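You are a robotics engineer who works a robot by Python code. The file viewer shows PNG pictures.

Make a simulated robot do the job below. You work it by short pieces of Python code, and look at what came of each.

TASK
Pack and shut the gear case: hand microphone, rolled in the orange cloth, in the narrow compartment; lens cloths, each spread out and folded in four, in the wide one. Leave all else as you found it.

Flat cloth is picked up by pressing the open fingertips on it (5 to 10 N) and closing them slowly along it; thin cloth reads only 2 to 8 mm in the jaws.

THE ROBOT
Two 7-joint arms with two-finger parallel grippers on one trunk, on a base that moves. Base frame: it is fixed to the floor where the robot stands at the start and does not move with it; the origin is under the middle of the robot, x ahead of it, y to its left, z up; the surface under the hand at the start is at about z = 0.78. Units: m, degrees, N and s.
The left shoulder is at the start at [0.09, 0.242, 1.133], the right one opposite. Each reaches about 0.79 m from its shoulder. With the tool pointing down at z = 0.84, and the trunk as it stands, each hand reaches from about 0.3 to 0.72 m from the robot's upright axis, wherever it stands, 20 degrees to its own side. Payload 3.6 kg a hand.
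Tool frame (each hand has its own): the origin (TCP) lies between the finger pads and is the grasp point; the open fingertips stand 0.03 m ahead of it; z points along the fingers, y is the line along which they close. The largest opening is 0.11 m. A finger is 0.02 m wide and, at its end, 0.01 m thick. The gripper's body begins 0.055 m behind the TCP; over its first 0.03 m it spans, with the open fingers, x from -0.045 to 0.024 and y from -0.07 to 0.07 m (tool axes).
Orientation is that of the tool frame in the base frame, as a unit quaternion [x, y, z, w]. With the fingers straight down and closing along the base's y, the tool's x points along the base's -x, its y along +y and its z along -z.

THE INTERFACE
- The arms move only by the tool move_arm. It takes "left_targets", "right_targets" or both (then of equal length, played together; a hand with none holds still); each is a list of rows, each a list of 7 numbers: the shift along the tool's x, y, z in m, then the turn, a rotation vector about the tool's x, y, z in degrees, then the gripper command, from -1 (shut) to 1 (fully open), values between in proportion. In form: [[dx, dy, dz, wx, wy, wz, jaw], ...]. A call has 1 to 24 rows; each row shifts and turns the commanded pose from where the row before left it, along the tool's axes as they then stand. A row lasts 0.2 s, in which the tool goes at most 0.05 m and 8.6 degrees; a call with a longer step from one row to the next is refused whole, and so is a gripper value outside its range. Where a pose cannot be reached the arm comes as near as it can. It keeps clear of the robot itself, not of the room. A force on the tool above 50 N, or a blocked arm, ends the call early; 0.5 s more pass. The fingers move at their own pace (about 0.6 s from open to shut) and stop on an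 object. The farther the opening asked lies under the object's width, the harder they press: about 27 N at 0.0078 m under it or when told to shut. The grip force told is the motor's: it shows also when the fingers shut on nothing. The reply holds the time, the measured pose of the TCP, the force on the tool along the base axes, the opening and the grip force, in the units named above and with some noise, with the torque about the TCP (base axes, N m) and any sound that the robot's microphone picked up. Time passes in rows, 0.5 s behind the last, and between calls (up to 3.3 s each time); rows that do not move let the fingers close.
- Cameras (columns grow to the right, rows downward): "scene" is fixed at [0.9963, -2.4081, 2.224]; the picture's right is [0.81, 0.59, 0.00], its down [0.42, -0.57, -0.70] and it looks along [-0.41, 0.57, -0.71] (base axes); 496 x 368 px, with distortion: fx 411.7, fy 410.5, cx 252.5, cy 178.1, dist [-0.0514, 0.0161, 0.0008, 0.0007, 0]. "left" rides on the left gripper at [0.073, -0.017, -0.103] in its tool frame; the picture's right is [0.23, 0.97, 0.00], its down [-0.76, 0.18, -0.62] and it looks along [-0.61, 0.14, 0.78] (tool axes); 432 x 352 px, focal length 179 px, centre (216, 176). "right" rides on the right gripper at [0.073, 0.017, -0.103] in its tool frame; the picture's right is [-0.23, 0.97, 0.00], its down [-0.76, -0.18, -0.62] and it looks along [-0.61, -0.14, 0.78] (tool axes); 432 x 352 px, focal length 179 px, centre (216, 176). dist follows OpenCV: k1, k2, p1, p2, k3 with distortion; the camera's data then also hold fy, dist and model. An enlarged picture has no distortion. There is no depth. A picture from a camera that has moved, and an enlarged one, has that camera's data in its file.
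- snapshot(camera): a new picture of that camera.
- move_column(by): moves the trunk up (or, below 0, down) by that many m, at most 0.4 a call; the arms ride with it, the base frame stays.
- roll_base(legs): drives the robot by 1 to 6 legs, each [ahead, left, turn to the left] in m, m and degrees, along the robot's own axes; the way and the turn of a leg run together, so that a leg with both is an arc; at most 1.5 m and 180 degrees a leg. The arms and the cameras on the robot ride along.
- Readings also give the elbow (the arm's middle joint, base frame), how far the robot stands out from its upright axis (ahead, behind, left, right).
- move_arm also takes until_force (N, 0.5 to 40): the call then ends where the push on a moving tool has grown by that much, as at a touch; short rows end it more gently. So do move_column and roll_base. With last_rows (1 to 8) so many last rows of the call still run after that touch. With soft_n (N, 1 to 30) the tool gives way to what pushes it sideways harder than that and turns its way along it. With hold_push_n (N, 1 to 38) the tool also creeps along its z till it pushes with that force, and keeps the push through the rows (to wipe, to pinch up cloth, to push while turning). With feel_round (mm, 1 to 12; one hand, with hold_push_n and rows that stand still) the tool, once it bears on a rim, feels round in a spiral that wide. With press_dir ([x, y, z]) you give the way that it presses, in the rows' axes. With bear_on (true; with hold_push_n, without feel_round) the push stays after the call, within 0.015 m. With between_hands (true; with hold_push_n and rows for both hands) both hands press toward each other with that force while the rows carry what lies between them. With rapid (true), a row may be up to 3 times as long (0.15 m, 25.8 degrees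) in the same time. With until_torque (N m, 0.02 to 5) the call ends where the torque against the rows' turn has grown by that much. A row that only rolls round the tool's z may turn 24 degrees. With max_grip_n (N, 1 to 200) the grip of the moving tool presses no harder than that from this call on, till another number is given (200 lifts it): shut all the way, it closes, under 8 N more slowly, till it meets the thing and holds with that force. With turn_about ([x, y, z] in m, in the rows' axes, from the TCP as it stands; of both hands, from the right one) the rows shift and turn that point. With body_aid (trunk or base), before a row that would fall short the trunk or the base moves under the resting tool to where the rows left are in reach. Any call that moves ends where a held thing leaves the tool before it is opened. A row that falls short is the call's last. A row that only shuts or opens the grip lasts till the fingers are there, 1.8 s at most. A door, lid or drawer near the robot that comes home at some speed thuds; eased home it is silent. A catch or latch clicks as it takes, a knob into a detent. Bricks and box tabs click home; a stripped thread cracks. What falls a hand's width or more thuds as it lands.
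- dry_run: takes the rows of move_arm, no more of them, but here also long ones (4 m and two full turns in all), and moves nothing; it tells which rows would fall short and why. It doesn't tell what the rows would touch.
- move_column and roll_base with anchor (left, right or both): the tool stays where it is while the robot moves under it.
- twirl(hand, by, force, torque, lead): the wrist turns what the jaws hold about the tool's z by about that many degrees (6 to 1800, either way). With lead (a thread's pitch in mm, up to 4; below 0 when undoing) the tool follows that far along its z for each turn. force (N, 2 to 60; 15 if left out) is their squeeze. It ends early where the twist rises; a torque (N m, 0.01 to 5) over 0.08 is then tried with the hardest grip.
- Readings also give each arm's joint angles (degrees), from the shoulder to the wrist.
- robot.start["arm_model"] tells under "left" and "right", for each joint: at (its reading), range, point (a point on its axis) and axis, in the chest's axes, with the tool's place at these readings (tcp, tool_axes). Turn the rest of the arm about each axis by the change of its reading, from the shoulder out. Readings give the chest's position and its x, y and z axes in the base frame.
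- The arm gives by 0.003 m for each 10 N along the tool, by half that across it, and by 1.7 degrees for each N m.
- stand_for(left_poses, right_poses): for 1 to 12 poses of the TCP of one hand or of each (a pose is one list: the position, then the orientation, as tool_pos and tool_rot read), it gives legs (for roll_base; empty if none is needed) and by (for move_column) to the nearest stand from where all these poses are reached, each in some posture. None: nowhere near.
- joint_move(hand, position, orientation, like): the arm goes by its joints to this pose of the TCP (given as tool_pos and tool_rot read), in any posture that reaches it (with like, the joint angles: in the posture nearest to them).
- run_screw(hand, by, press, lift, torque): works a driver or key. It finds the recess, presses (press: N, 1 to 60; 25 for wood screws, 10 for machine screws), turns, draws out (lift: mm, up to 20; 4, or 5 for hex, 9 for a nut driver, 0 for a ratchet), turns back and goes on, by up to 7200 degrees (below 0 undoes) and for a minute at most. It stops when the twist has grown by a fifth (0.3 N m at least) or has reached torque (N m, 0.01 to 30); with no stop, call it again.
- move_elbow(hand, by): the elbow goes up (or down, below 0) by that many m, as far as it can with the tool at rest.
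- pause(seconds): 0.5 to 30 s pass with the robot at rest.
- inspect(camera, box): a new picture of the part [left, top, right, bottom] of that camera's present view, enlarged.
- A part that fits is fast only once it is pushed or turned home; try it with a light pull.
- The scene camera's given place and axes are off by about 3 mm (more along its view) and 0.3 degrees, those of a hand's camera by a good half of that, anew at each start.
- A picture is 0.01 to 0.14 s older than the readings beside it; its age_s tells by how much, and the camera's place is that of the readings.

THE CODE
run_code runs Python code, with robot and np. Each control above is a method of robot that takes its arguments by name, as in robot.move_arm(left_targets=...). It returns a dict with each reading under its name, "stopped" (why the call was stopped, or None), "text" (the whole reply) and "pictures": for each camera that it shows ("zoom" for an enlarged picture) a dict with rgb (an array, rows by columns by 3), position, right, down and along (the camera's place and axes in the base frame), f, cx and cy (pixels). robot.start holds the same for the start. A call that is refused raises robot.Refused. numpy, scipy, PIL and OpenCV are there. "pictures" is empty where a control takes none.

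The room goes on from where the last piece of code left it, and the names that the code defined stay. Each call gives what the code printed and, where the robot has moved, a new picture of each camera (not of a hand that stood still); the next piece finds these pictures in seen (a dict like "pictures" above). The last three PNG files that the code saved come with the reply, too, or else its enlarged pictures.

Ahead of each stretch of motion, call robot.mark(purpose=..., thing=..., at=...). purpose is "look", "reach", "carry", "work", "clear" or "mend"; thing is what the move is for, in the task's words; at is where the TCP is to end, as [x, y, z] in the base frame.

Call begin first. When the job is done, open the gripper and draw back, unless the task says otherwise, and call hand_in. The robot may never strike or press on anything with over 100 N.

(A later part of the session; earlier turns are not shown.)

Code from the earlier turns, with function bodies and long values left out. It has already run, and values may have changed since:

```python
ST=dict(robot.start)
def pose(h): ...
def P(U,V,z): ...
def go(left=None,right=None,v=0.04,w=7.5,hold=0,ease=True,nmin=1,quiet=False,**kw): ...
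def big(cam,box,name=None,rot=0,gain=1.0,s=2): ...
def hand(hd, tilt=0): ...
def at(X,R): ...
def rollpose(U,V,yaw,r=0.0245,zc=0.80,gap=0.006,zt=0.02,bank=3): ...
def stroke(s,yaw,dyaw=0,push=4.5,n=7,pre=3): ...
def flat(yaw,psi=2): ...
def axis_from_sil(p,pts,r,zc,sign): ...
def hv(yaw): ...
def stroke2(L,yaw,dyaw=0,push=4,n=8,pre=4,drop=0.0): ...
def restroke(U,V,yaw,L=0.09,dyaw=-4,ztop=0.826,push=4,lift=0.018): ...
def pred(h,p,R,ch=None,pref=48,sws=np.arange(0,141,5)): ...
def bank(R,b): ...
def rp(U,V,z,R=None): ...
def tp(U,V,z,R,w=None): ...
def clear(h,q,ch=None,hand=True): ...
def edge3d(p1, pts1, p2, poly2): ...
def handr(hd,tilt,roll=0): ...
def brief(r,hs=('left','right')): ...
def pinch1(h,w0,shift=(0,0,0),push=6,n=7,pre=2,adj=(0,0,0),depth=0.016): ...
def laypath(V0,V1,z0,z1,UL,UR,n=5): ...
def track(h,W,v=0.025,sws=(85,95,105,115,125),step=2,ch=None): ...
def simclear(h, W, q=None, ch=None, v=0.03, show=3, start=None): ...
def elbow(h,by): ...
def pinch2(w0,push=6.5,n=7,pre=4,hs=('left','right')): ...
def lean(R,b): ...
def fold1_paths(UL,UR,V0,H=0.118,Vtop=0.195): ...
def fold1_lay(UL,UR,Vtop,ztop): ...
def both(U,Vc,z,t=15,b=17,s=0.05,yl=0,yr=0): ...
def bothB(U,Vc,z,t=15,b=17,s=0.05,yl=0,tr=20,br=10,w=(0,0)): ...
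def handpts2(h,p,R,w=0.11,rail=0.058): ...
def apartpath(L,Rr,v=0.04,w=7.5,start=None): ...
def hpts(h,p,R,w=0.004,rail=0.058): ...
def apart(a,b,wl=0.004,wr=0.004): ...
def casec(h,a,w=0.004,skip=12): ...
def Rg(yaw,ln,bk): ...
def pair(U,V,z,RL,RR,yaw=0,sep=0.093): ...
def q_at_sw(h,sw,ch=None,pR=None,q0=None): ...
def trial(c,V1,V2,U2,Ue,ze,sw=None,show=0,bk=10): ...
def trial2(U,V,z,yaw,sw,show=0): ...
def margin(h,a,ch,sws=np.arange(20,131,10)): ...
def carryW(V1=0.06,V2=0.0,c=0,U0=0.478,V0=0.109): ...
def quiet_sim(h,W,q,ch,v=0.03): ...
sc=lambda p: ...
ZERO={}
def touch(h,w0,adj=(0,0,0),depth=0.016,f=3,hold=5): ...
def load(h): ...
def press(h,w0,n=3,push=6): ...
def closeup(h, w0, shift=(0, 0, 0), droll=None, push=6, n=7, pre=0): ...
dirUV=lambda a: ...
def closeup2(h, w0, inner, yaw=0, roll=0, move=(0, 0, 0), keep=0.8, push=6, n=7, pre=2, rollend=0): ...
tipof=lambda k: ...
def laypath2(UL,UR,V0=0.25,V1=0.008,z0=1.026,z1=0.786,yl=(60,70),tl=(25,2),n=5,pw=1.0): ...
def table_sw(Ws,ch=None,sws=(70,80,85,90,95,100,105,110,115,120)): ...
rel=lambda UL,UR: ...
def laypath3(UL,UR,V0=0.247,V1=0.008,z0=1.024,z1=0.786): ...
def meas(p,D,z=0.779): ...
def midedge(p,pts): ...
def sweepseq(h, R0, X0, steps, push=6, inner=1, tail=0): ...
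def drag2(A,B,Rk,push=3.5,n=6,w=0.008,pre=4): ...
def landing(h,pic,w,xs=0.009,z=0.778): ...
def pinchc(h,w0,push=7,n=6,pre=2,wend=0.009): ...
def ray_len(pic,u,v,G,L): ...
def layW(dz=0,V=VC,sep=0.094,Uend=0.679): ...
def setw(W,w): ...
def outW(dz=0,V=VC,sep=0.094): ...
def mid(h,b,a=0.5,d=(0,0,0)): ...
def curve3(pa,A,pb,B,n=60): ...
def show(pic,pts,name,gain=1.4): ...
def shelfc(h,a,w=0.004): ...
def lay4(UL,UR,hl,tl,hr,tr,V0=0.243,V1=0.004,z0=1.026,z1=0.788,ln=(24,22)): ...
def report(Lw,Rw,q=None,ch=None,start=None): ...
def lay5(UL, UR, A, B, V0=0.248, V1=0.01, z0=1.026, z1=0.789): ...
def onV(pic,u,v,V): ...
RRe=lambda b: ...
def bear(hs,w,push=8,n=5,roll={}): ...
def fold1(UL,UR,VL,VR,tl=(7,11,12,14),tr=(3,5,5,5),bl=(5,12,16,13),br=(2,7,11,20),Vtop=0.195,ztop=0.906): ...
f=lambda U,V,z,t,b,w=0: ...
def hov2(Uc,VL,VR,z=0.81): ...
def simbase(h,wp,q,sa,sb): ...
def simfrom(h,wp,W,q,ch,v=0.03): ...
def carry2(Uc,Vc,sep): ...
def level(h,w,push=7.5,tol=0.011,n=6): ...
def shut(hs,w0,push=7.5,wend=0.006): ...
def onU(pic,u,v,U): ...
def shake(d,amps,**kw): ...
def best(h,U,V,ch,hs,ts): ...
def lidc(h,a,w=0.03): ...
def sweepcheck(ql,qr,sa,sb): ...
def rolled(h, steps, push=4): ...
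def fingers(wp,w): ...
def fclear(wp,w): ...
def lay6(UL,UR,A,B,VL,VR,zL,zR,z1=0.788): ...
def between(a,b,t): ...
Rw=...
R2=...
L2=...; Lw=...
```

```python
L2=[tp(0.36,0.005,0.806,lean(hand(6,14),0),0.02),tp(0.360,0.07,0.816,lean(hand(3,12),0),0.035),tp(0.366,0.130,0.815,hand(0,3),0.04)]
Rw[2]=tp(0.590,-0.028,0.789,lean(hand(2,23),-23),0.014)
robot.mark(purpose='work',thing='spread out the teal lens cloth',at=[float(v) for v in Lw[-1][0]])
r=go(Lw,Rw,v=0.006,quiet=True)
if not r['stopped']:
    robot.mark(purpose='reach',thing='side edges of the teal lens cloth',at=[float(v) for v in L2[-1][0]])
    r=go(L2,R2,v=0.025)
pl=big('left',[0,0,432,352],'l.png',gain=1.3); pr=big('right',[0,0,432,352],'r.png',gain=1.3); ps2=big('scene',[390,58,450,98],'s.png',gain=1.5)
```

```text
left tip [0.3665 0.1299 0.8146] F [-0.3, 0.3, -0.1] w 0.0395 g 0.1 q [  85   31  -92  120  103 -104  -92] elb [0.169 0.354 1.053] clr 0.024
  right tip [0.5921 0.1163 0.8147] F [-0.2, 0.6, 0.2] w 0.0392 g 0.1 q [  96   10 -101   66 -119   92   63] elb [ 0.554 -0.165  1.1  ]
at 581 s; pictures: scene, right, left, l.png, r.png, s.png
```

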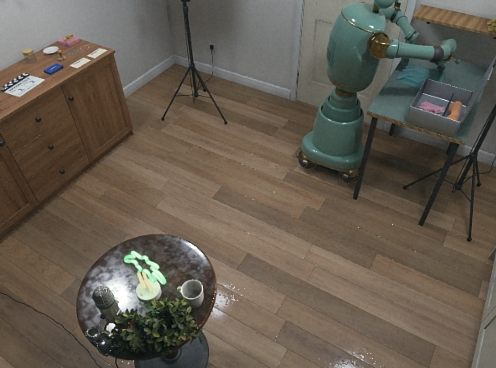

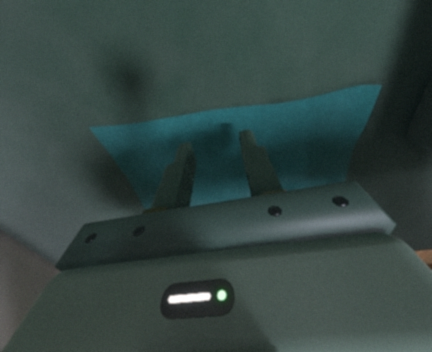

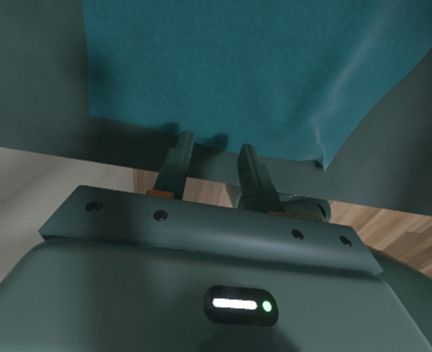

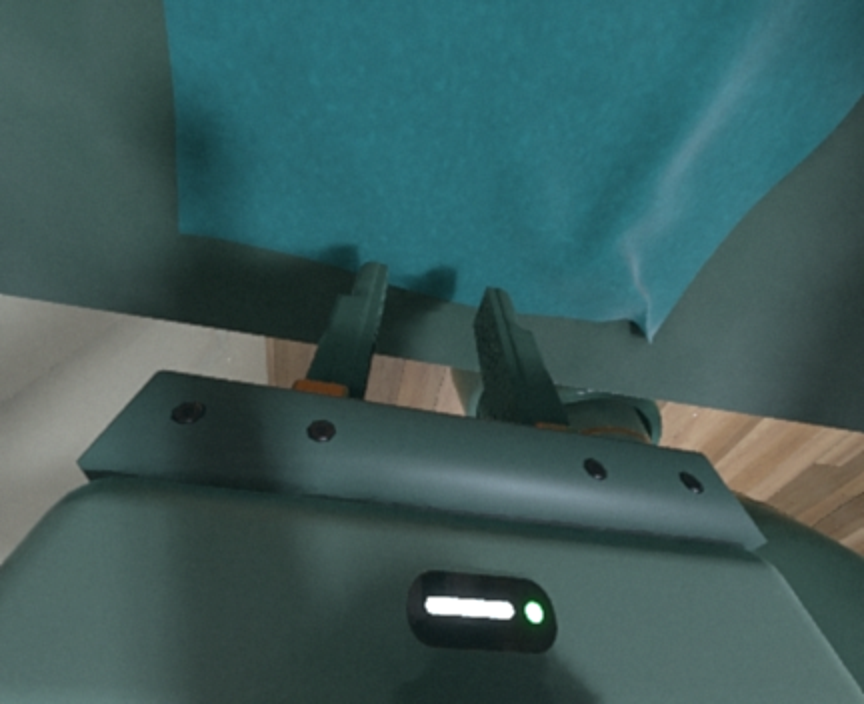

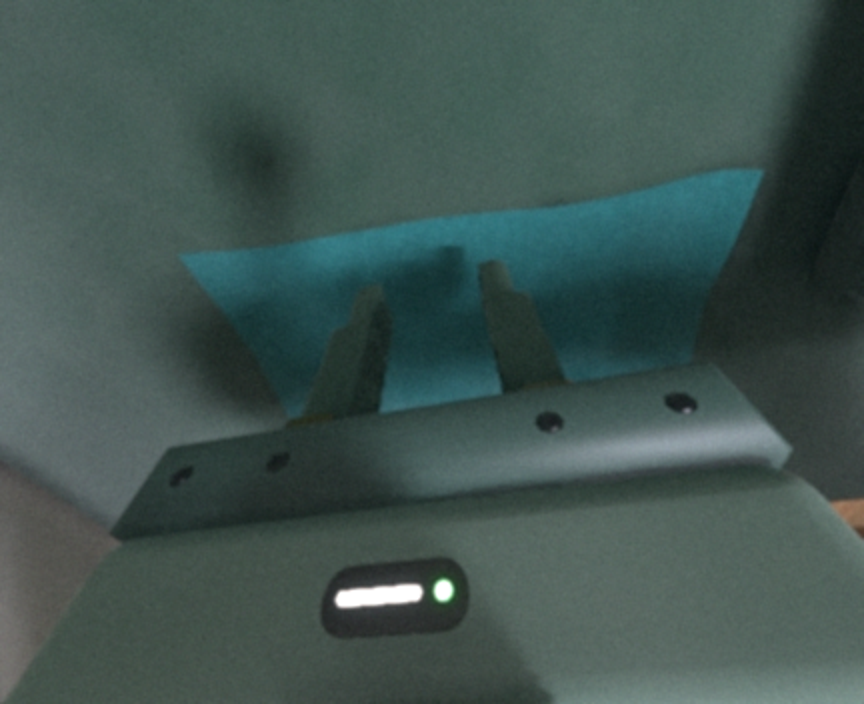

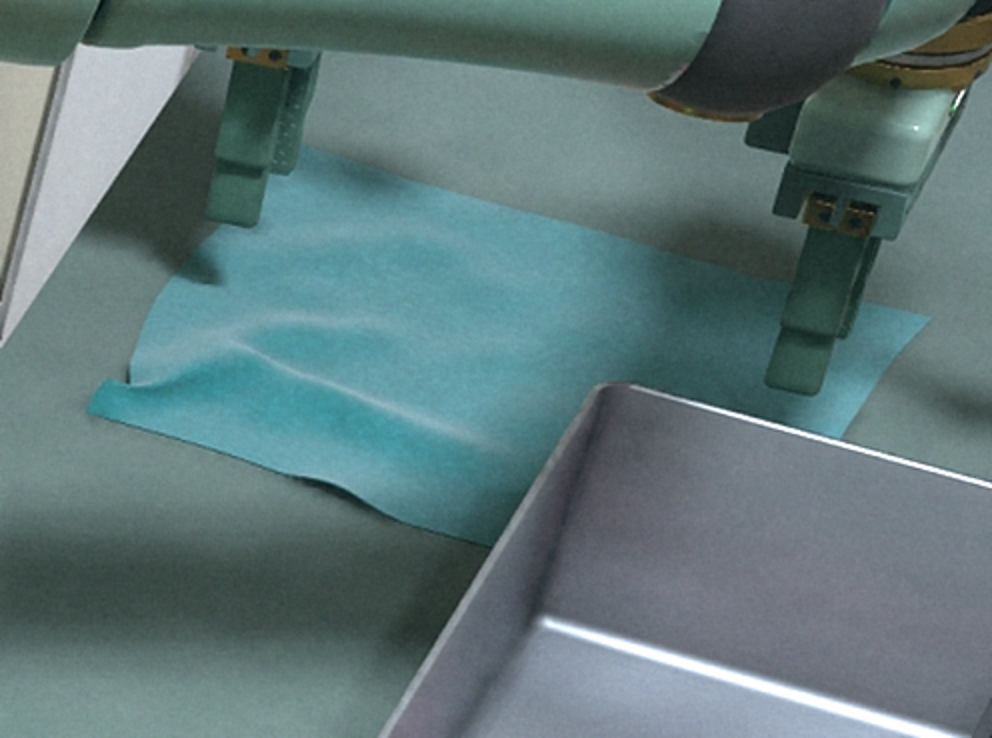

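```python
mL,XL=midedge(pl,[(180,234),(225,240),(280,252),(355,268),(395,287),(470,305),(520,314),(600,321),(628,319),(640,318,0.789),(651,342,0.781)])
mR,XR=midedge(pr,[(180,256),(250,251),(340,234),(430,219),(500,210),(560,206),(630,192),(710,172),(763,170)])
meas(pl,{'back1':(176,100),'back2':(165,0),'front1':(720,245),'front2':(780,180),'front3':(863,95)})
meas(pr,{'back1':(235,325),'back2':(290,417),'front1':(712,290),'front2':(692,362)})
Q=np.array([XL[0],XL[-1],XR[-1],XR[0]])[:,:2];print('area',0.5*abs(np.dot(Q[:,0],np.roll(Q[:,1],1))-np.dot(Q[:,1],np.roll(Q[:,0],1))),np.linalg.norm(Q-np.roll(Q,1,0),axis=1))
```

```text
ends [0.354 0.249 0.779] [ 0.346 -0.007  0.781] length 0.278 mid [0.347 0.111 0.779]
ends [0.623 0.24  0.779] [ 0.6   -0.031  0.779] length 0.272 mid [0.611 0.104 0.779]
  back1 [0.409 0.242 0.779];  back2 [0.438 0.24  0.779];  front1 [ 0.405 -0.01   0.779];  front2 [ 0.437 -0.016  0.779];  front3 [ 0.471 -0.025  0.779];
  back1 [0.58  0.235 0.779];  back2 [0.503 0.24  0.779];  front1 [ 0.543 -0.023  0.779];  front2 [ 0.494 -0.022  0.779];
area 0.06910551202396042 [0.2688 0.2563 0.255  0.2718]
at 581 s; pictures: none, as the robot has not moved
```

```python
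def level2(w,push=7.5,tol=0.011,n=6,hs=('left','right')):
    for h in hs: ZERO[h]=(np.array(ST[h+'_force'],float),np.array(ST[h+'_torque'],float))
    y=bear(hs,w,push=push,n=n)
    for _ in range(3):
        if all(abs(y[h])<tol for h in hs): break
        y=bear(hs,w,push=push,n=3,roll={h:(-float(np.clip(y[h]/0.05,-0.45,0.45)) if abs(y[h])>=tol else 0) for h in hs})
    return y
UL,UR,VL,VR=0.367,0.590,0.118,0.110
A_=[tp(UL,VL+0.002,0.797,hand(0,2),0.04),tp(UL,VL,0.786,hand(0,2),0.04)];B_=[tp(UR,VR+0.001,0.797,hand(0,2),0.04),tp(UR,VR,0.786,hand(0,2),0.04)]
print(quiet_sim('left',A_,None,None)[0])
robot.mark(purpose='reach',thing='side edges of the teal lens cloth',at=[float(v) for v in at(P(UL,VL,0.778),hand(0,2))])
r=go(A_,B_,v=0.012,hold=2)
y=level2(0.04);print(y)
pl=big('left',[108,88,324,264],'l.png',gain=1.4); pr=big('right',[108,88,324,264],'r.png',gain=1.4)
```

```text
left min clearance 27 mm max err 0.000 end swivel 101
  left tip [0.3673 0.1191 0.7856] F [-0.1, 0.9, 0.2] w 0.0395 g 0.1 q [  82   28  -94  116   99 -103  -91] elb [0.179 0.343 1.036] clr 0.034
  right tip [0.5902 0.1099 0.7862] F [0.0, 0.6, 0.1] w 0.0392 g 0.0 q [  94   10 -102   66 -120   89   64] elb [ 0.553 -0.167  1.084] 
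  F tool [-0.3 -1.4 -8.6] T [-0.12  -0.141  0.036] load at tool y = 0.0188 (fingers at +-0.0236) tip [0.367  0.1186 0.7789]
  F tool [ 0.7  1.5 -8.6] T [-0.105 -0.049 -0.034] load at tool y = 0.0070 (fingers at +-0.0236) tip [0.5903 0.1098 0.7786]
  F tool [-0.7 -0.3 -6.5] T [-0.041 -0.114  0.019] load at tool y = 0.0075 (fingers at +-0.0236) tip [0.3669 0.1186 0.7788]
  F tool [ 0.2  1.4 -6.3] T [-0.038 -0.023 -0.011] load at tool y = -0.0009 (fingers at +-0.0236) tip [0.5903 0.1098 0.7786]
{'left': np.float64(0.007510649712367278), 'right': np.float64(-0.0008670265008319842)}
at 585 s; pictures: scene, right, left, l.png, r.png
```

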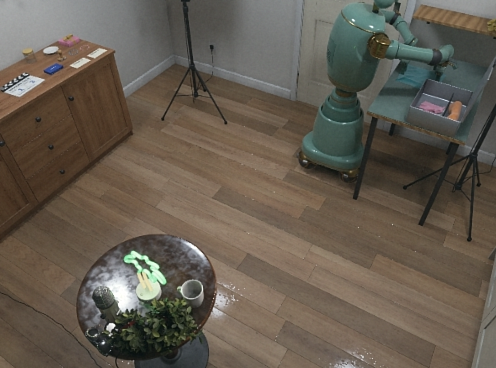

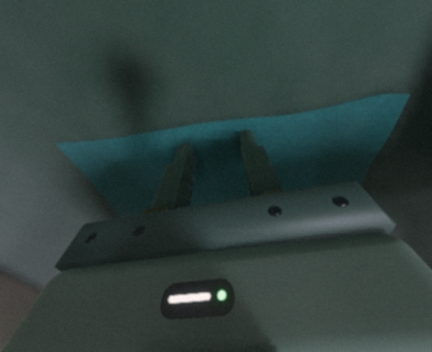

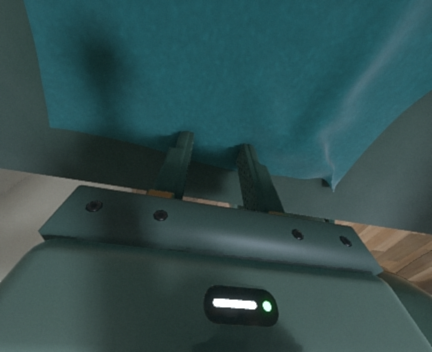

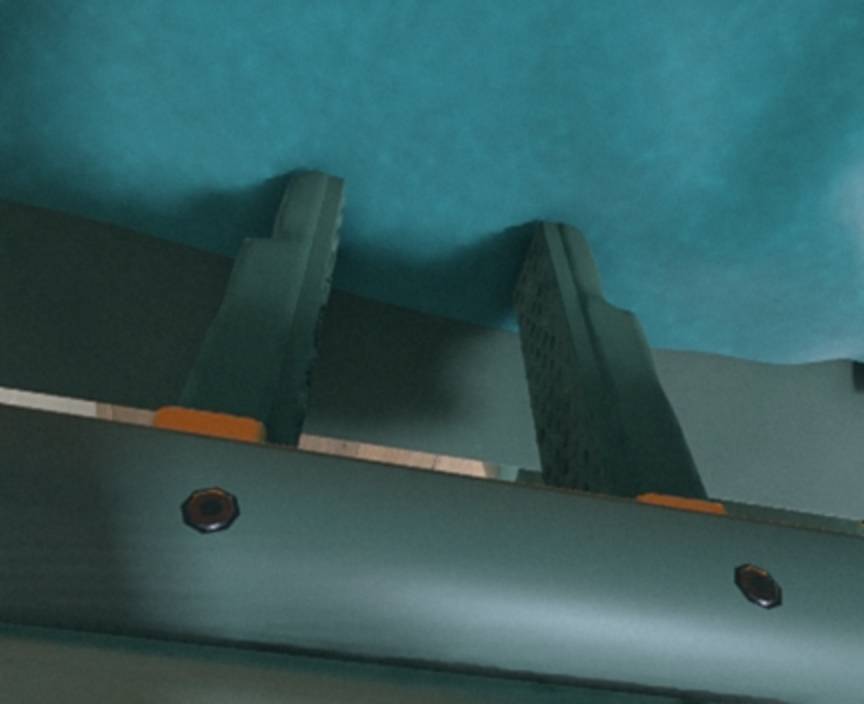

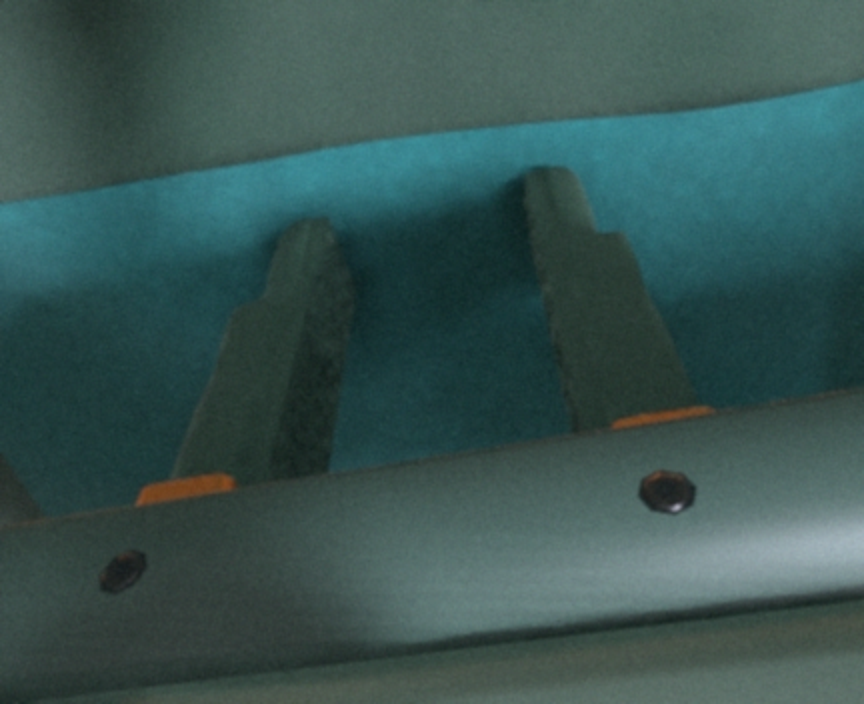

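```python
robot.mark(purpose='work',thing='fold the teal lens cloth in half',at=[float(v) for v in pose('left')[0]])
r=shut(('left','right'),0.04)
pl=big('left',[108,60,324,236],'l.png',gain=1.4); pr=big('right',[108,60,324,236],'r.png',gain=1.4); ps2=big('scene',[390,58,450,98],'s.png',gain=1.5)
```

```text
left tip [0.3674 0.1181 0.7787] F [0.8, -0.4, 7.5] w 0.0017 g 27.0 q [  81   28  -94  116   98 -102  -92] elb [0.177 0.342 1.03 ] clr 0.039
  right tip [0.5902 0.11   0.7787] F [-0.4, -0.8, 7.8] w 0.0017 g 27.4 q [  93   10 -102   65 -120   88   64] elb [ 0.55  -0.166  1.079]
at 588 s; pictures: scene, right, left, l.png, r.png, s.png
```

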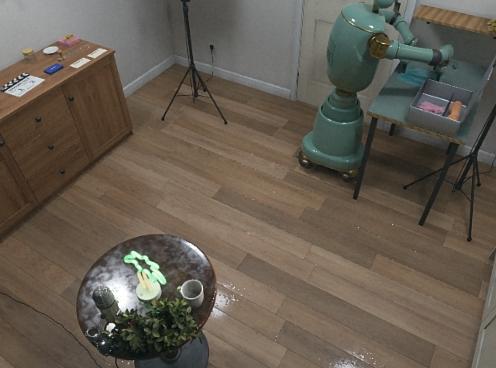

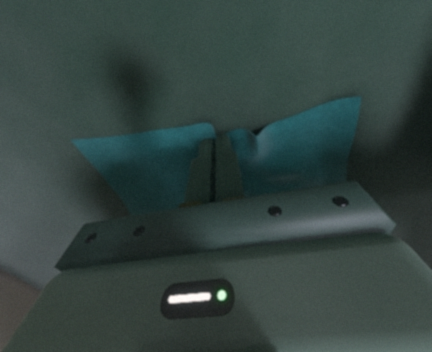

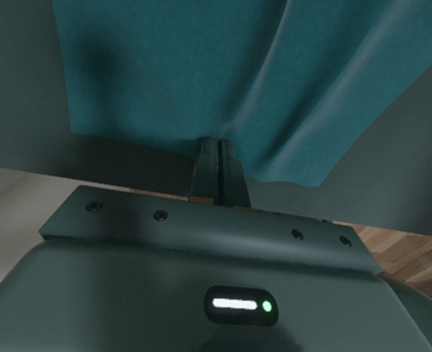

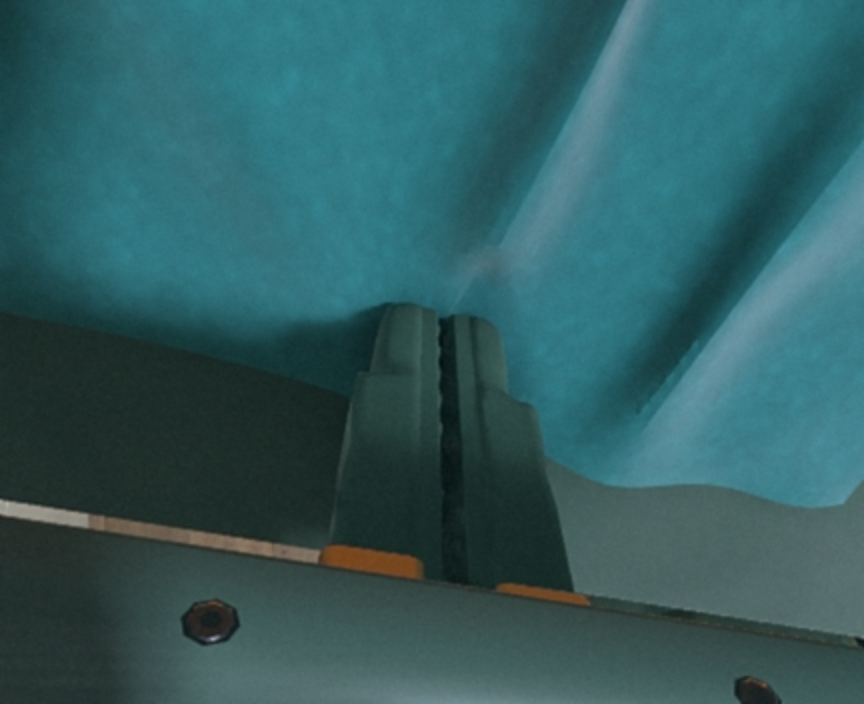

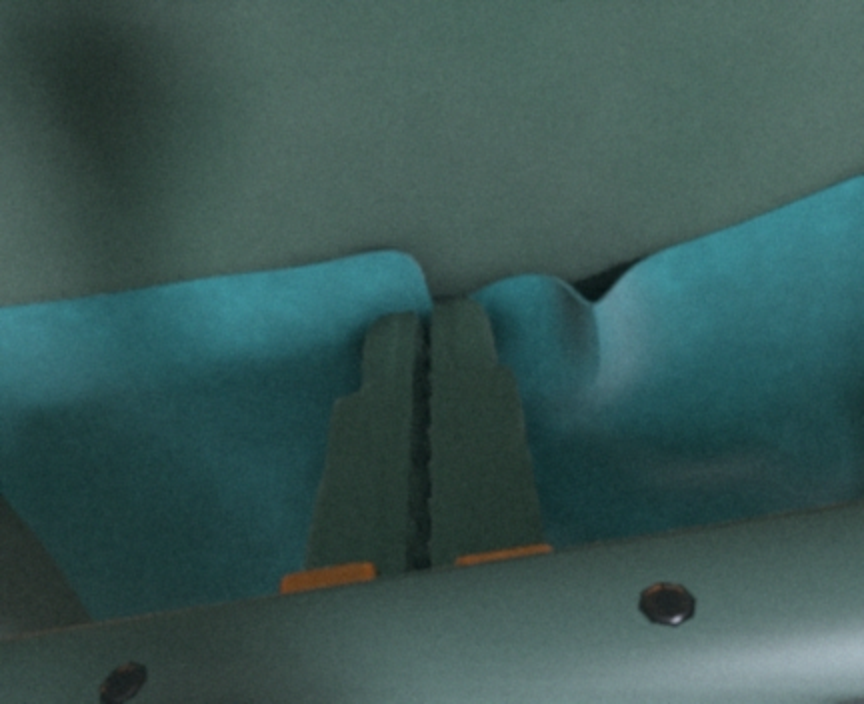

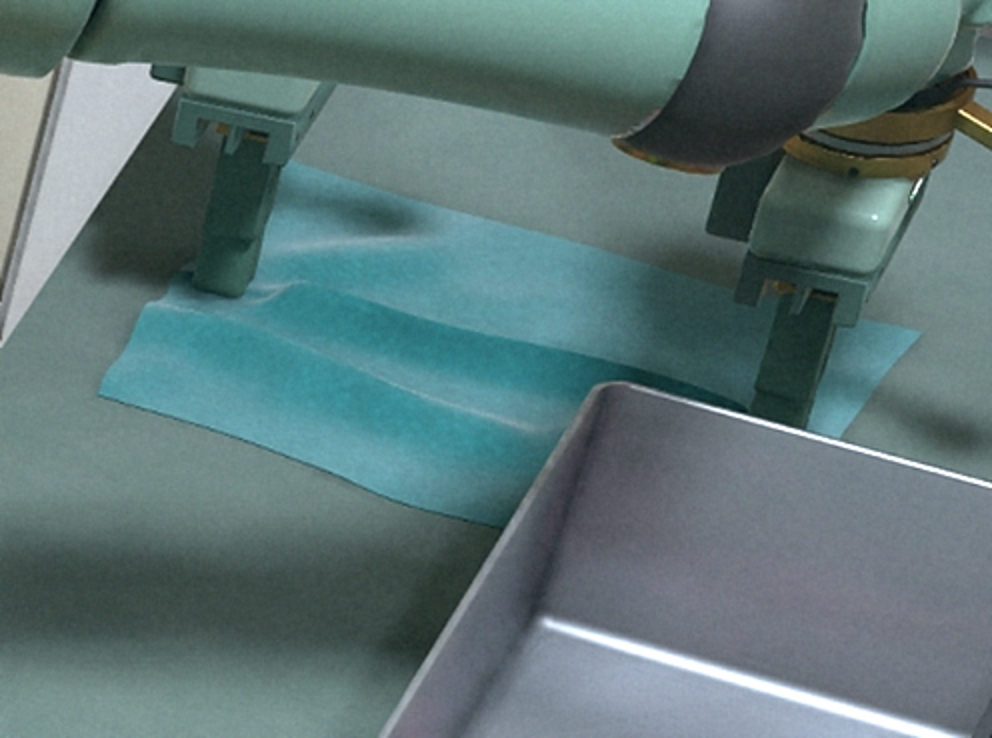

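```python
FL_,FR_=fold1(0.3674,0.5902,0.118,0.110)
report(FL_[0],FR_[0]); s,ql=quiet_sim('left',FL_[0],None,None);print(s); print(simfrom('left',FL_[0][-1],FL_[1],ql,None)[0])
r=go([FL_[0][0]],[FR_[0][0]],v=0.014)
pl=big('left',[0,0,432,352],'l.png',gain=1.3); pr=big('right',[0,0,432,352],'r.png',gain=1.3); ps2=big('scene',[390,58,450,98],'s.png',gain=1.5)
```

```text
shelf L [145 143 141 136 128 112  95  86]
shelf R [150 141 135 127 116 105  88  78]
apart [64 69 72 73 74 75 76 76]
case R 0.127
left min clearance 24 mm max err 0.000 end swivel 110
left min clearance 13 mm max err 0.000 end swivel 114
  left tip [0.3676 0.1309 0.8149] F [-0.5, 0.4, -0.3] w 0.0017 g 27.3 q [  87   29  -95  122   98 -106  -85] elb [0.18  0.349 1.058] clr 0.026
  right tip [0.5898 0.1219 0.815 ] F [-0.2, 0.5, -0.1] w 0.0017 g 27.3 q [  96   10 -101   68 -120   90   65] elb [ 0.555 -0.167  1.099]
at 590 s; pictures: scene, right, left, l.png, r.png, s.png
```

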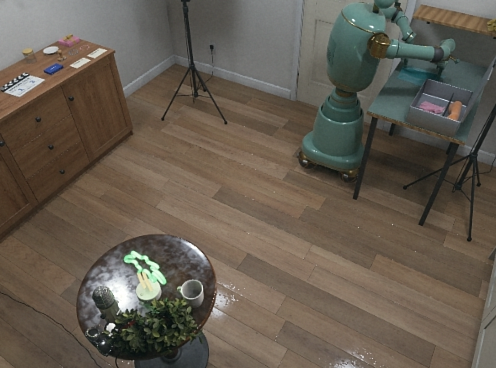

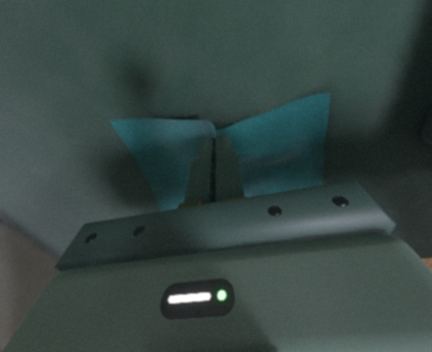

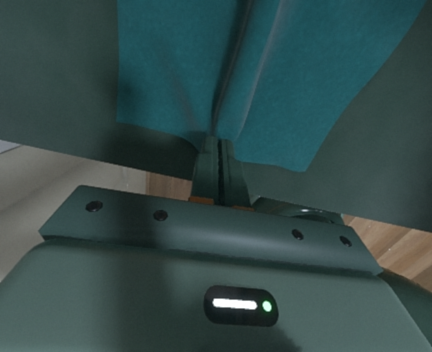

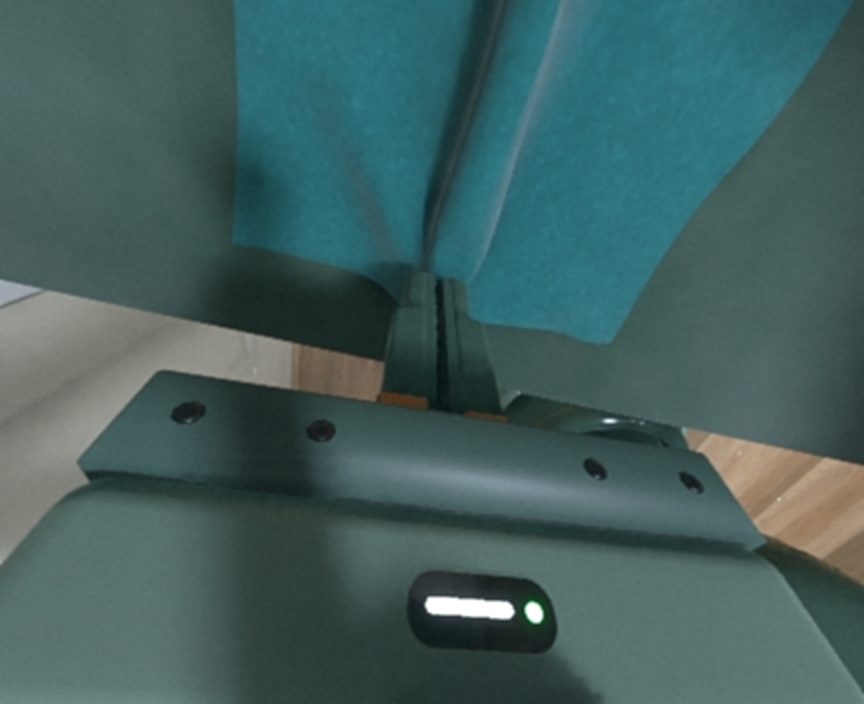

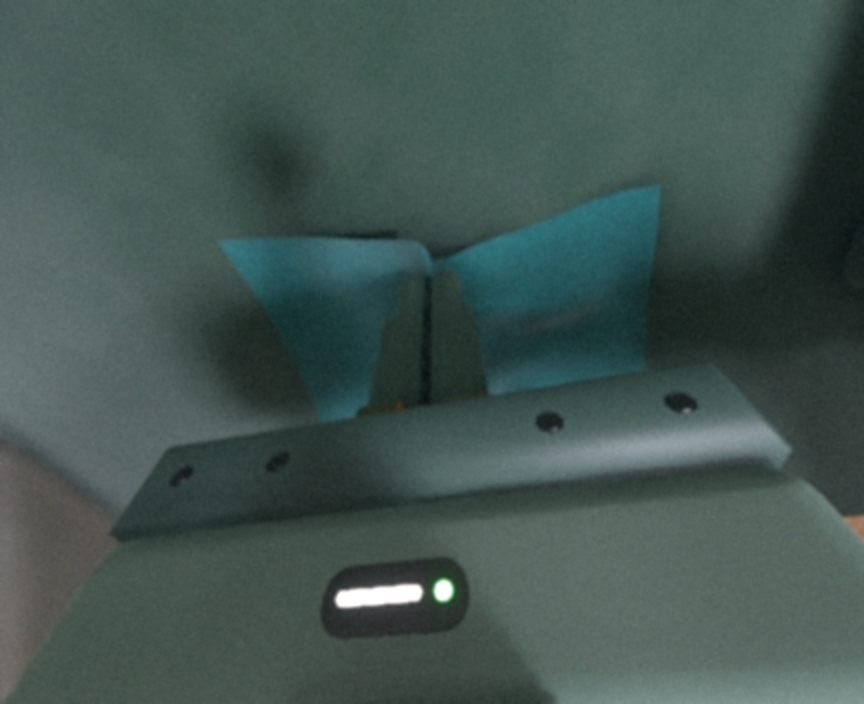

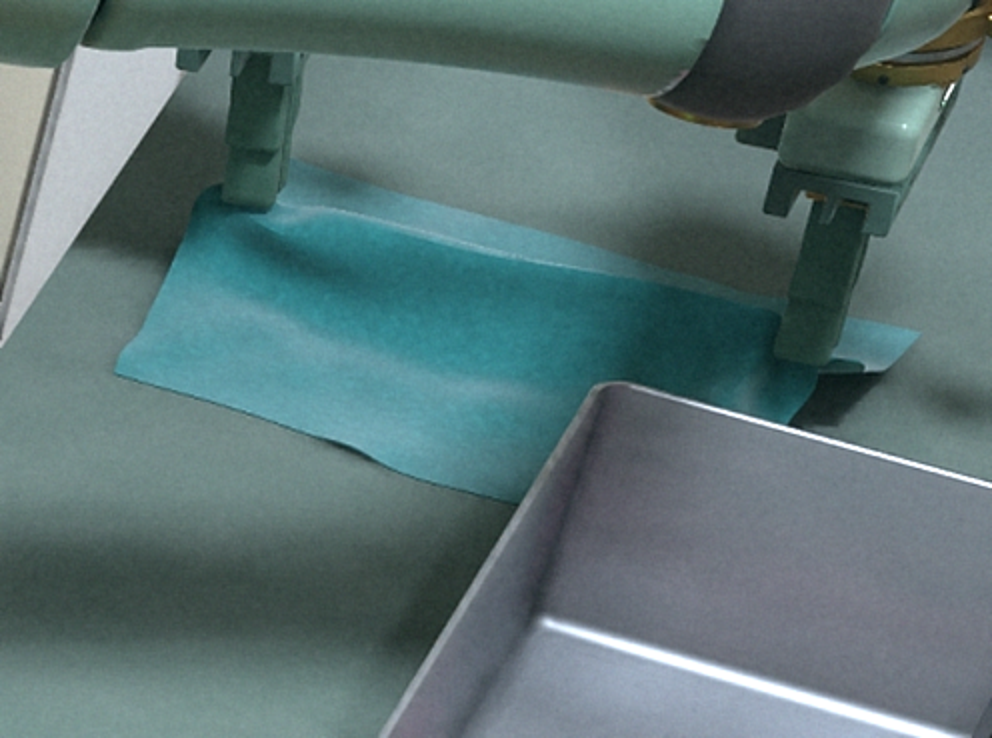

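```python
r=go(FL_[0][1:],FR_[0][1:],v=0.016,hold=2)
pl=big('left',[0,0,432,352],'l.png',gain=1.3); pr=big('right',[0,0,432,352],'r.png',gain=1.3); ps2=big('scene',[390,42,460,92],'s.png',gain=1.5)
simclear('left',FL_[1],show=1)
```

```text
left tip [0.3676 0.1942 0.9061] F [-0.2, 0.6, -0.2] w 0.0017 g 26.8 q [ 102   35  -95  129  108 -116  -82] elb [0.159 0.372 1.135] clr 0.029
  right tip [0.5906 0.1949 0.9058] F [-0.3, 0.6, 0.0] w 0.0017 g 27.0 q [ 103    4  -95   60 -118   90   64] elb [ 0.536 -0.134  1.137] 
   0 [0.36 0.17 0.93] err0.000 sw112 clr29 [ 102   33  -96  130  107 -115  -79] [0.17 0.37 1.13]
   1 [0.36 0.15 0.91] err0.000 sw113 clr25 [ 100   29  -98  130  104 -115  -75] [0.19 0.36 1.12]
   2 [0.36 0.13 0.89] err0.000 sw114 clr23 [  97   25 -100  130  101 -115  -71] [0.2  0.34 1.11]
   3 [0.36 0.11 0.87] err0.000 sw115 clr18 [  94   22 -101  128   98 -114  -68] [0.22 0.33 1.09]
   4 [0.36 0.08 0.85] err0.000 sw115 clr13 [  92   18 -103  127   94 -114  -65] [0.23 0.31 1.07]
   5 [0.36 0.06 0.83] err0.000 sw115 clr11 [  89   14 -105  125   91 -114  -63] [0.24 0.3  1.06]
   6 [0.36 0.05 0.82] err0.000 sw115 clr9 [  87   12 -106  123   90 -114  -61] [0.25 0.29 1.05]
left min clearance 9 mm max err 0.000 end swivel 115
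at 594 s; pictures: scene, right, left, l.png, r.png, s.png
```

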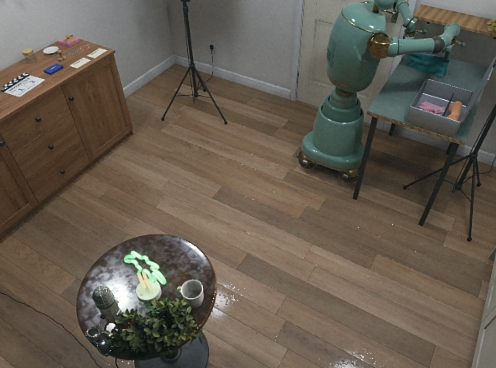

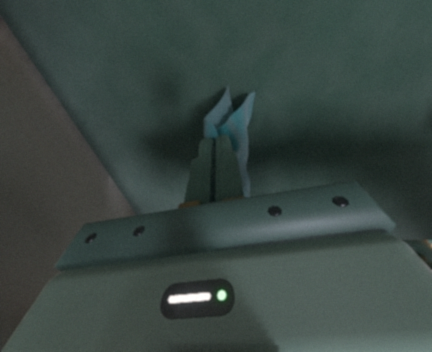

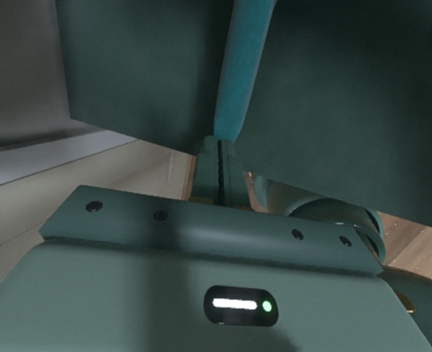

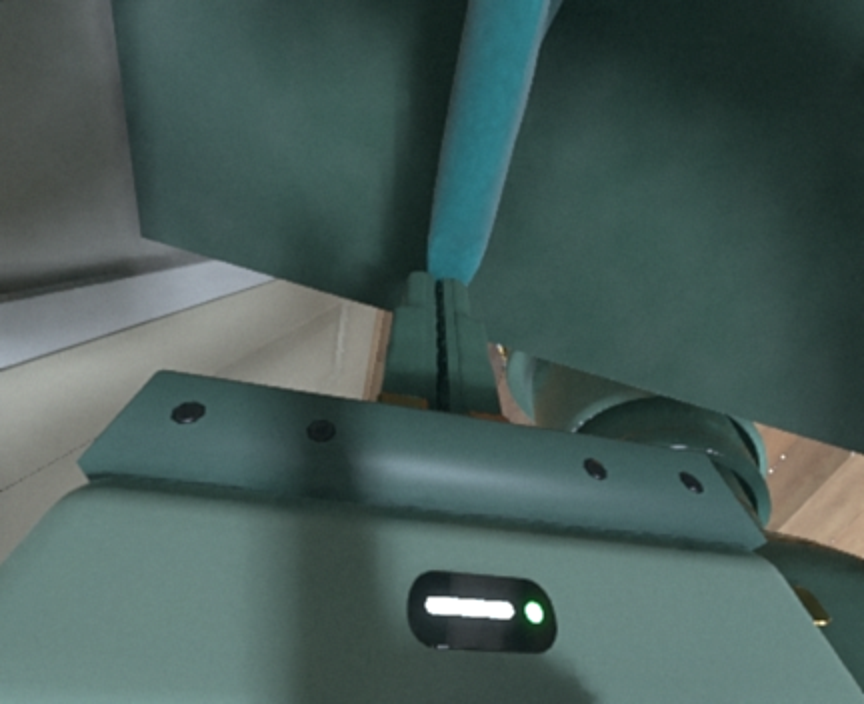

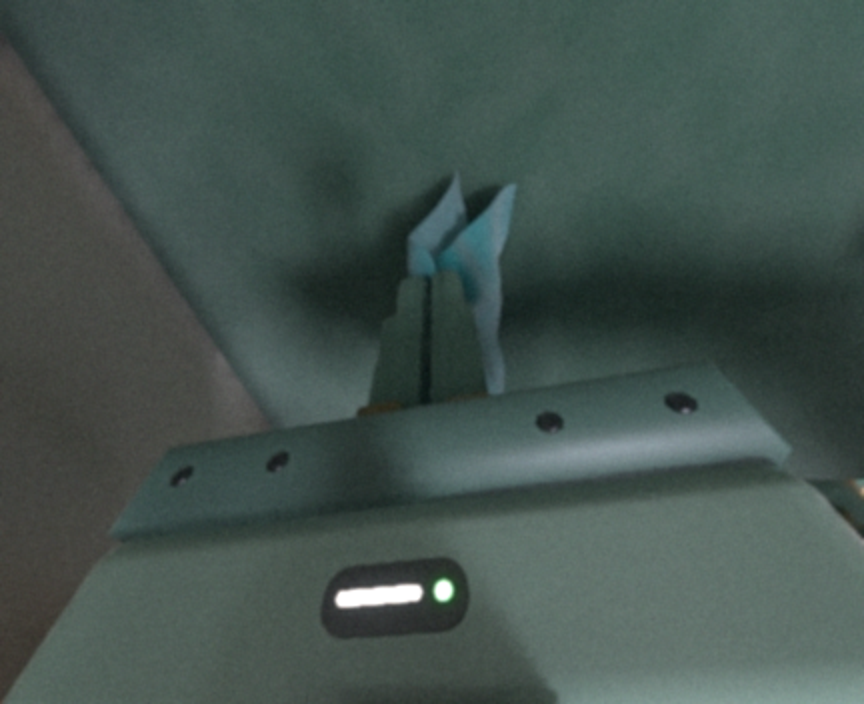

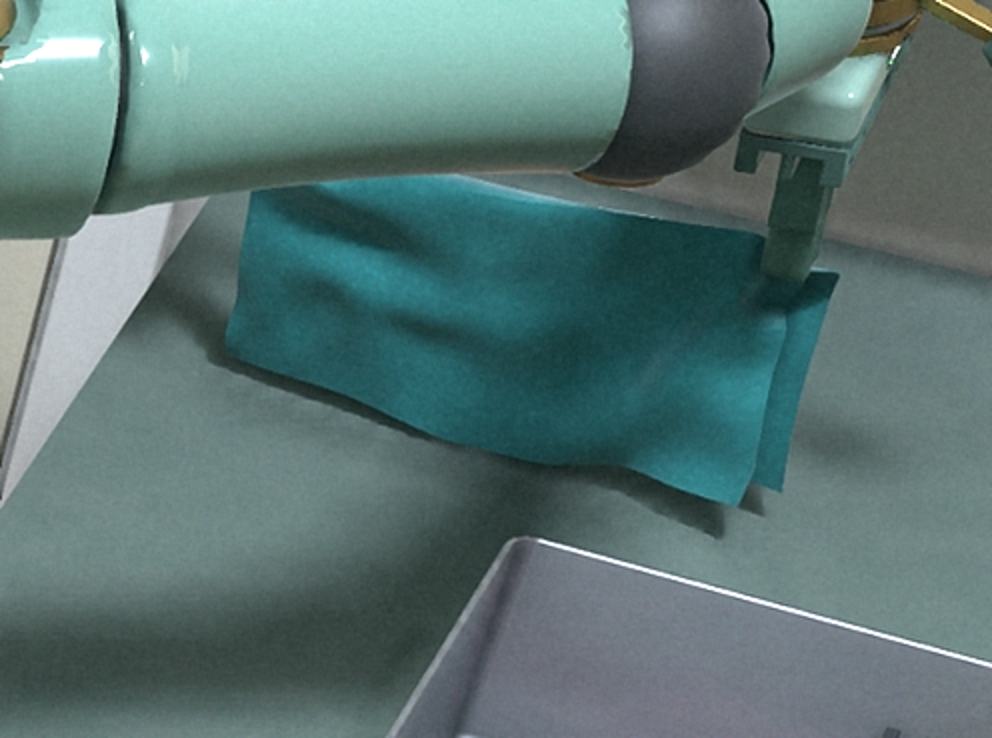

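```python
def dn1(U,t2,t3,b2,b3,hd=0,Vtop=0.195,ztop=0.906,Vend=0.058):
    return [tp(U,V,z,lean(hand(hd*a,t2+(t3-t2)*a),b2+(b3-b2)*a),0) for V,z,a in[(Vtop-0.03,ztop-0.019,0.2),(Vtop-0.072,ztop-0.055,0.55),(Vtop-0.11,ztop-0.09,0.85),(Vend,0.792,1)]]
for t3,b3,hd in((14,13,0),(14,6,0),(14,2,0),(8,6,0),(20,6,0),(14,6,10),(20,10,0),(8,10,0),(4,10,0)):
    W=dn1(0.3674,12,t3,16,b3,hd);print(t3,b3,hd,quiet_sim('left',W,None,None)[0], round(apart(W[-1],FR_[1][-1]),3))
```

```text
14 13 0 left min clearance 9 mm max err 0.000 end swivel 115 0.082
14 6 0 left min clearance 25 mm max err 0.000 end swivel 109 0.082
14 2 0 left min clearance 27 mm max err 0.000 end swivel 105 0.083
8 6 0 left min clearance 18 mm max err 0.000 end swivel 110 0.069
20 6 0 left min clearance 29 mm max err 0.000 end swivel 108 0.096
14 6 10 left min clearance 22 mm max err 0.000 end swivel 112 0.084
20 10 0 left min clearance 27 mm max err 0.000 end swivel 111 0.096
8 10 0 left min clearance 10 mm max err 0.000 end swivel 114 0.069
4 10 0 left min clearance 4 mm max err 0.000 end swivel 114 0.059
at 594 s; pictures: none, as the robot has not moved
```

```python
WL=dn1(0.3674,12,17,16,7);print(quiet_sim('left',WL,None,None)[0])
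robot.mark(purpose='work',thing='fold the teal lens cloth in half',at=[float(v) for v in WL[-1][0]])
r=go(WL,FR_[1],v=0.016)
pl=big('left',[0,0,432,352],'l.png',gain=1.3); pr=big('right',[0,0,432,352],'r.png',gain=1.3); ps2=big('scene',[390,58,450,98],'s.png',gain=1.5)
```

```text
left min clearance 27 mm max err 0.000 end swivel 109
  left tip [0.3674 0.0582 0.7924] F [-0.1, 0.5, -0.3] w 0.0017 g 27.2 q [  83   18 -102  127   82 -110  -67] elb [0.217 0.309 1.028] clr 0.042
  right tip [0.5903 0.0569 0.792 ] F [-0.1, 0.4, 0.2] w 0.0017 g 26.9 q [  87   35  -96   98 -132   70   83] elb [ 0.584 -0.299  1.063]
at 597 s; pictures: scene, right, left, l.png, r.png, s.png
```

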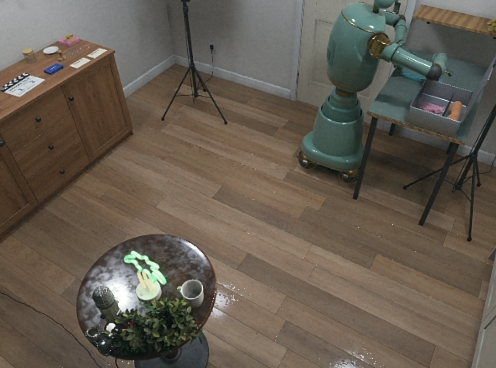

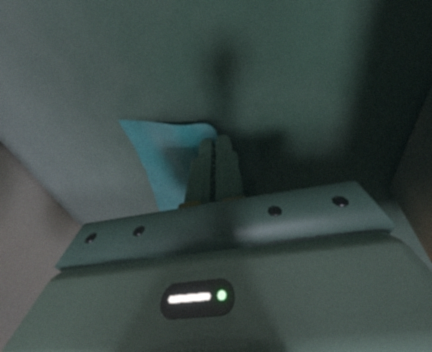

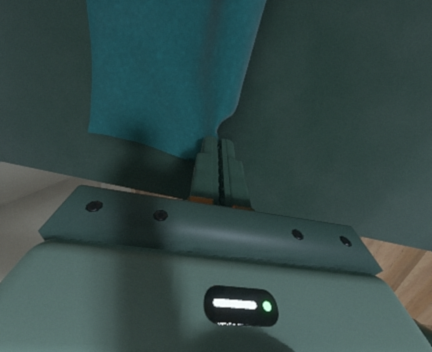

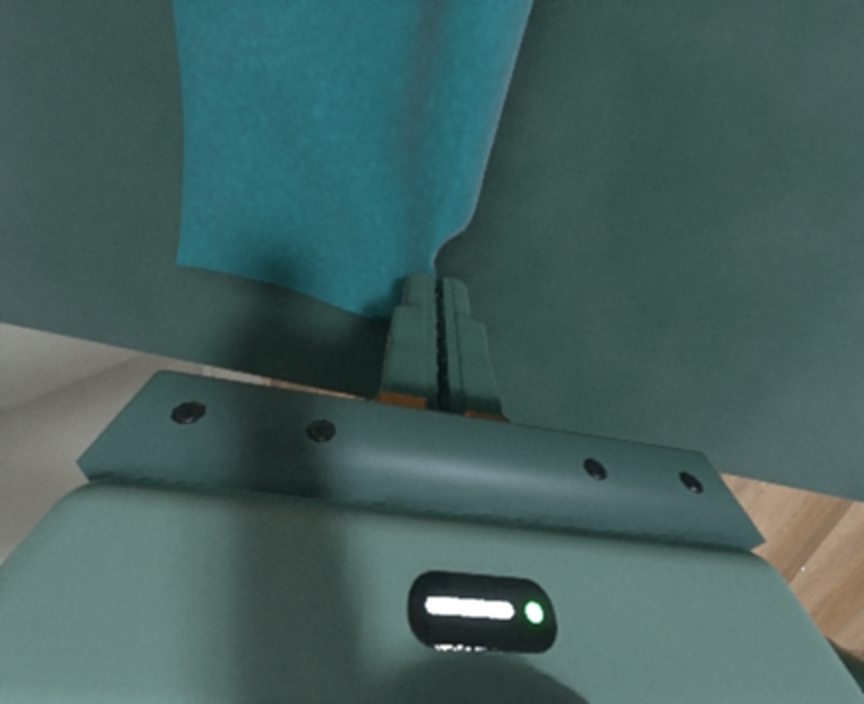

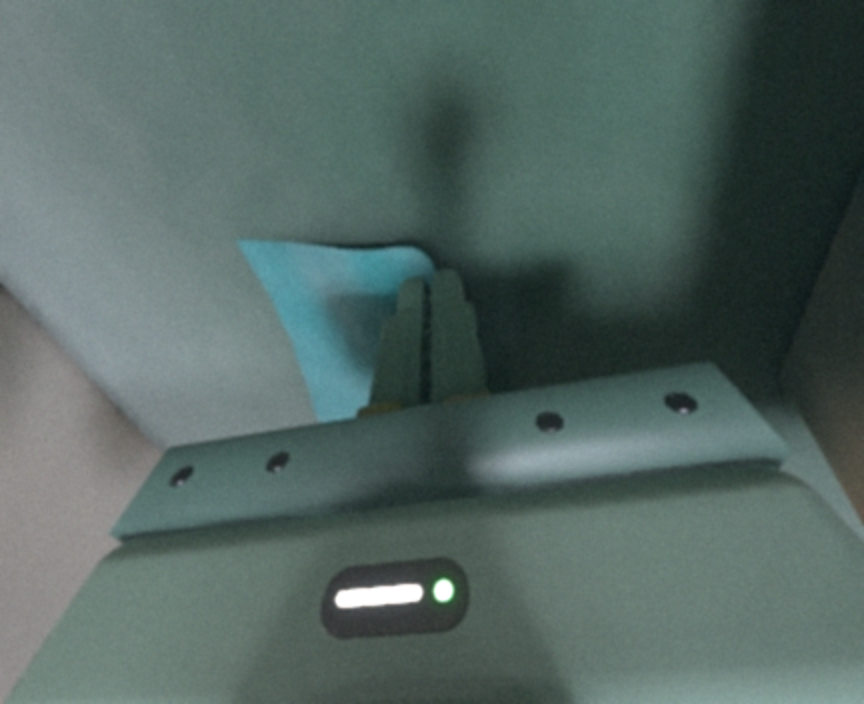

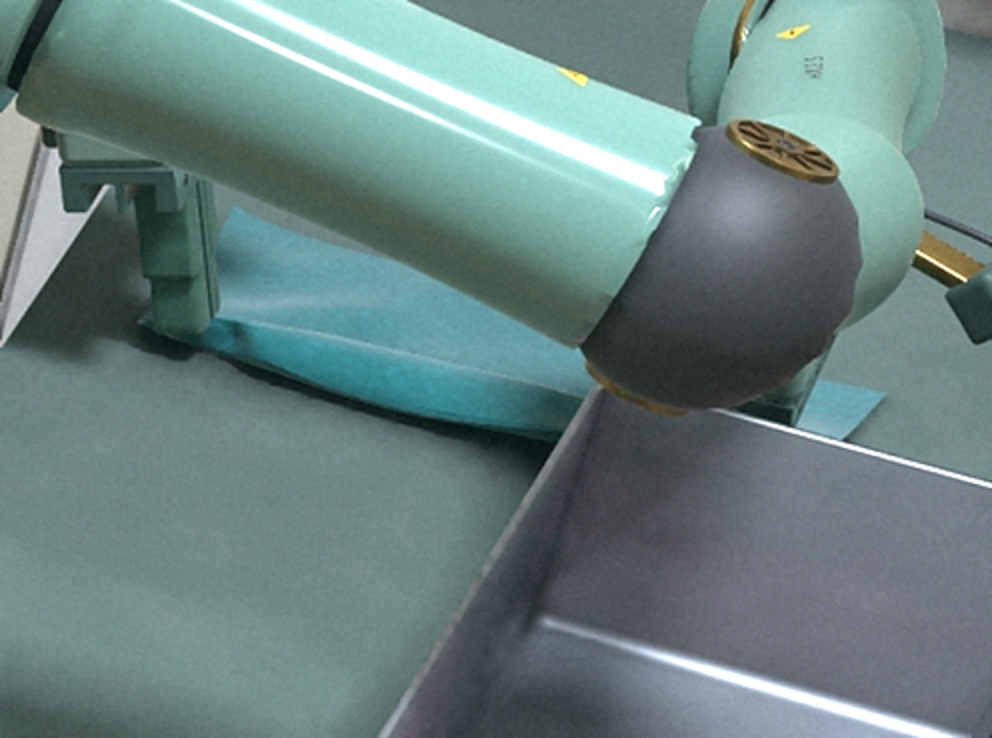

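```python
meas(pl,{'BL':(177,263,0.781),'b1':(185,130,0.781),'b2':(173,0,0.781),'side':(290,288,0.782),'side2':(385,320,0.785),'spine1':(472,220,0.79),'spine2':(532,0,0.79)})
meas(pr,{'BR':(237,241,0.781),'b1':(280,320,0.781),'b2':(318,420,0.781),'side':(330,247,0.785),'side2':(410,246,0.79)})
pl2=big('left',[70,60,240,180],'l.png',gain=1.6); pr2=big('right',[100,100,240,215],'r.png',gain=1.6)
```

```text
BL [0.352 0.176 0.781];  b1 [0.408 0.171 0.781];  b2 [0.449 0.174 0.781];  side [0.353 0.123 0.782];  side2 [0.349 0.077 0.785];  spine1 [0.399 0.049 0.79 ];  spine2 [0.469 0.047 0.79 ];
  BR [0.621 0.167 0.781];  b1 [0.573 0.166 0.781];  b2 [0.487 0.18  0.781];  side [0.613 0.106 0.785];  side2 [0.611 0.063 0.79 ];
at 597 s; pictures: l.png, r.png
```

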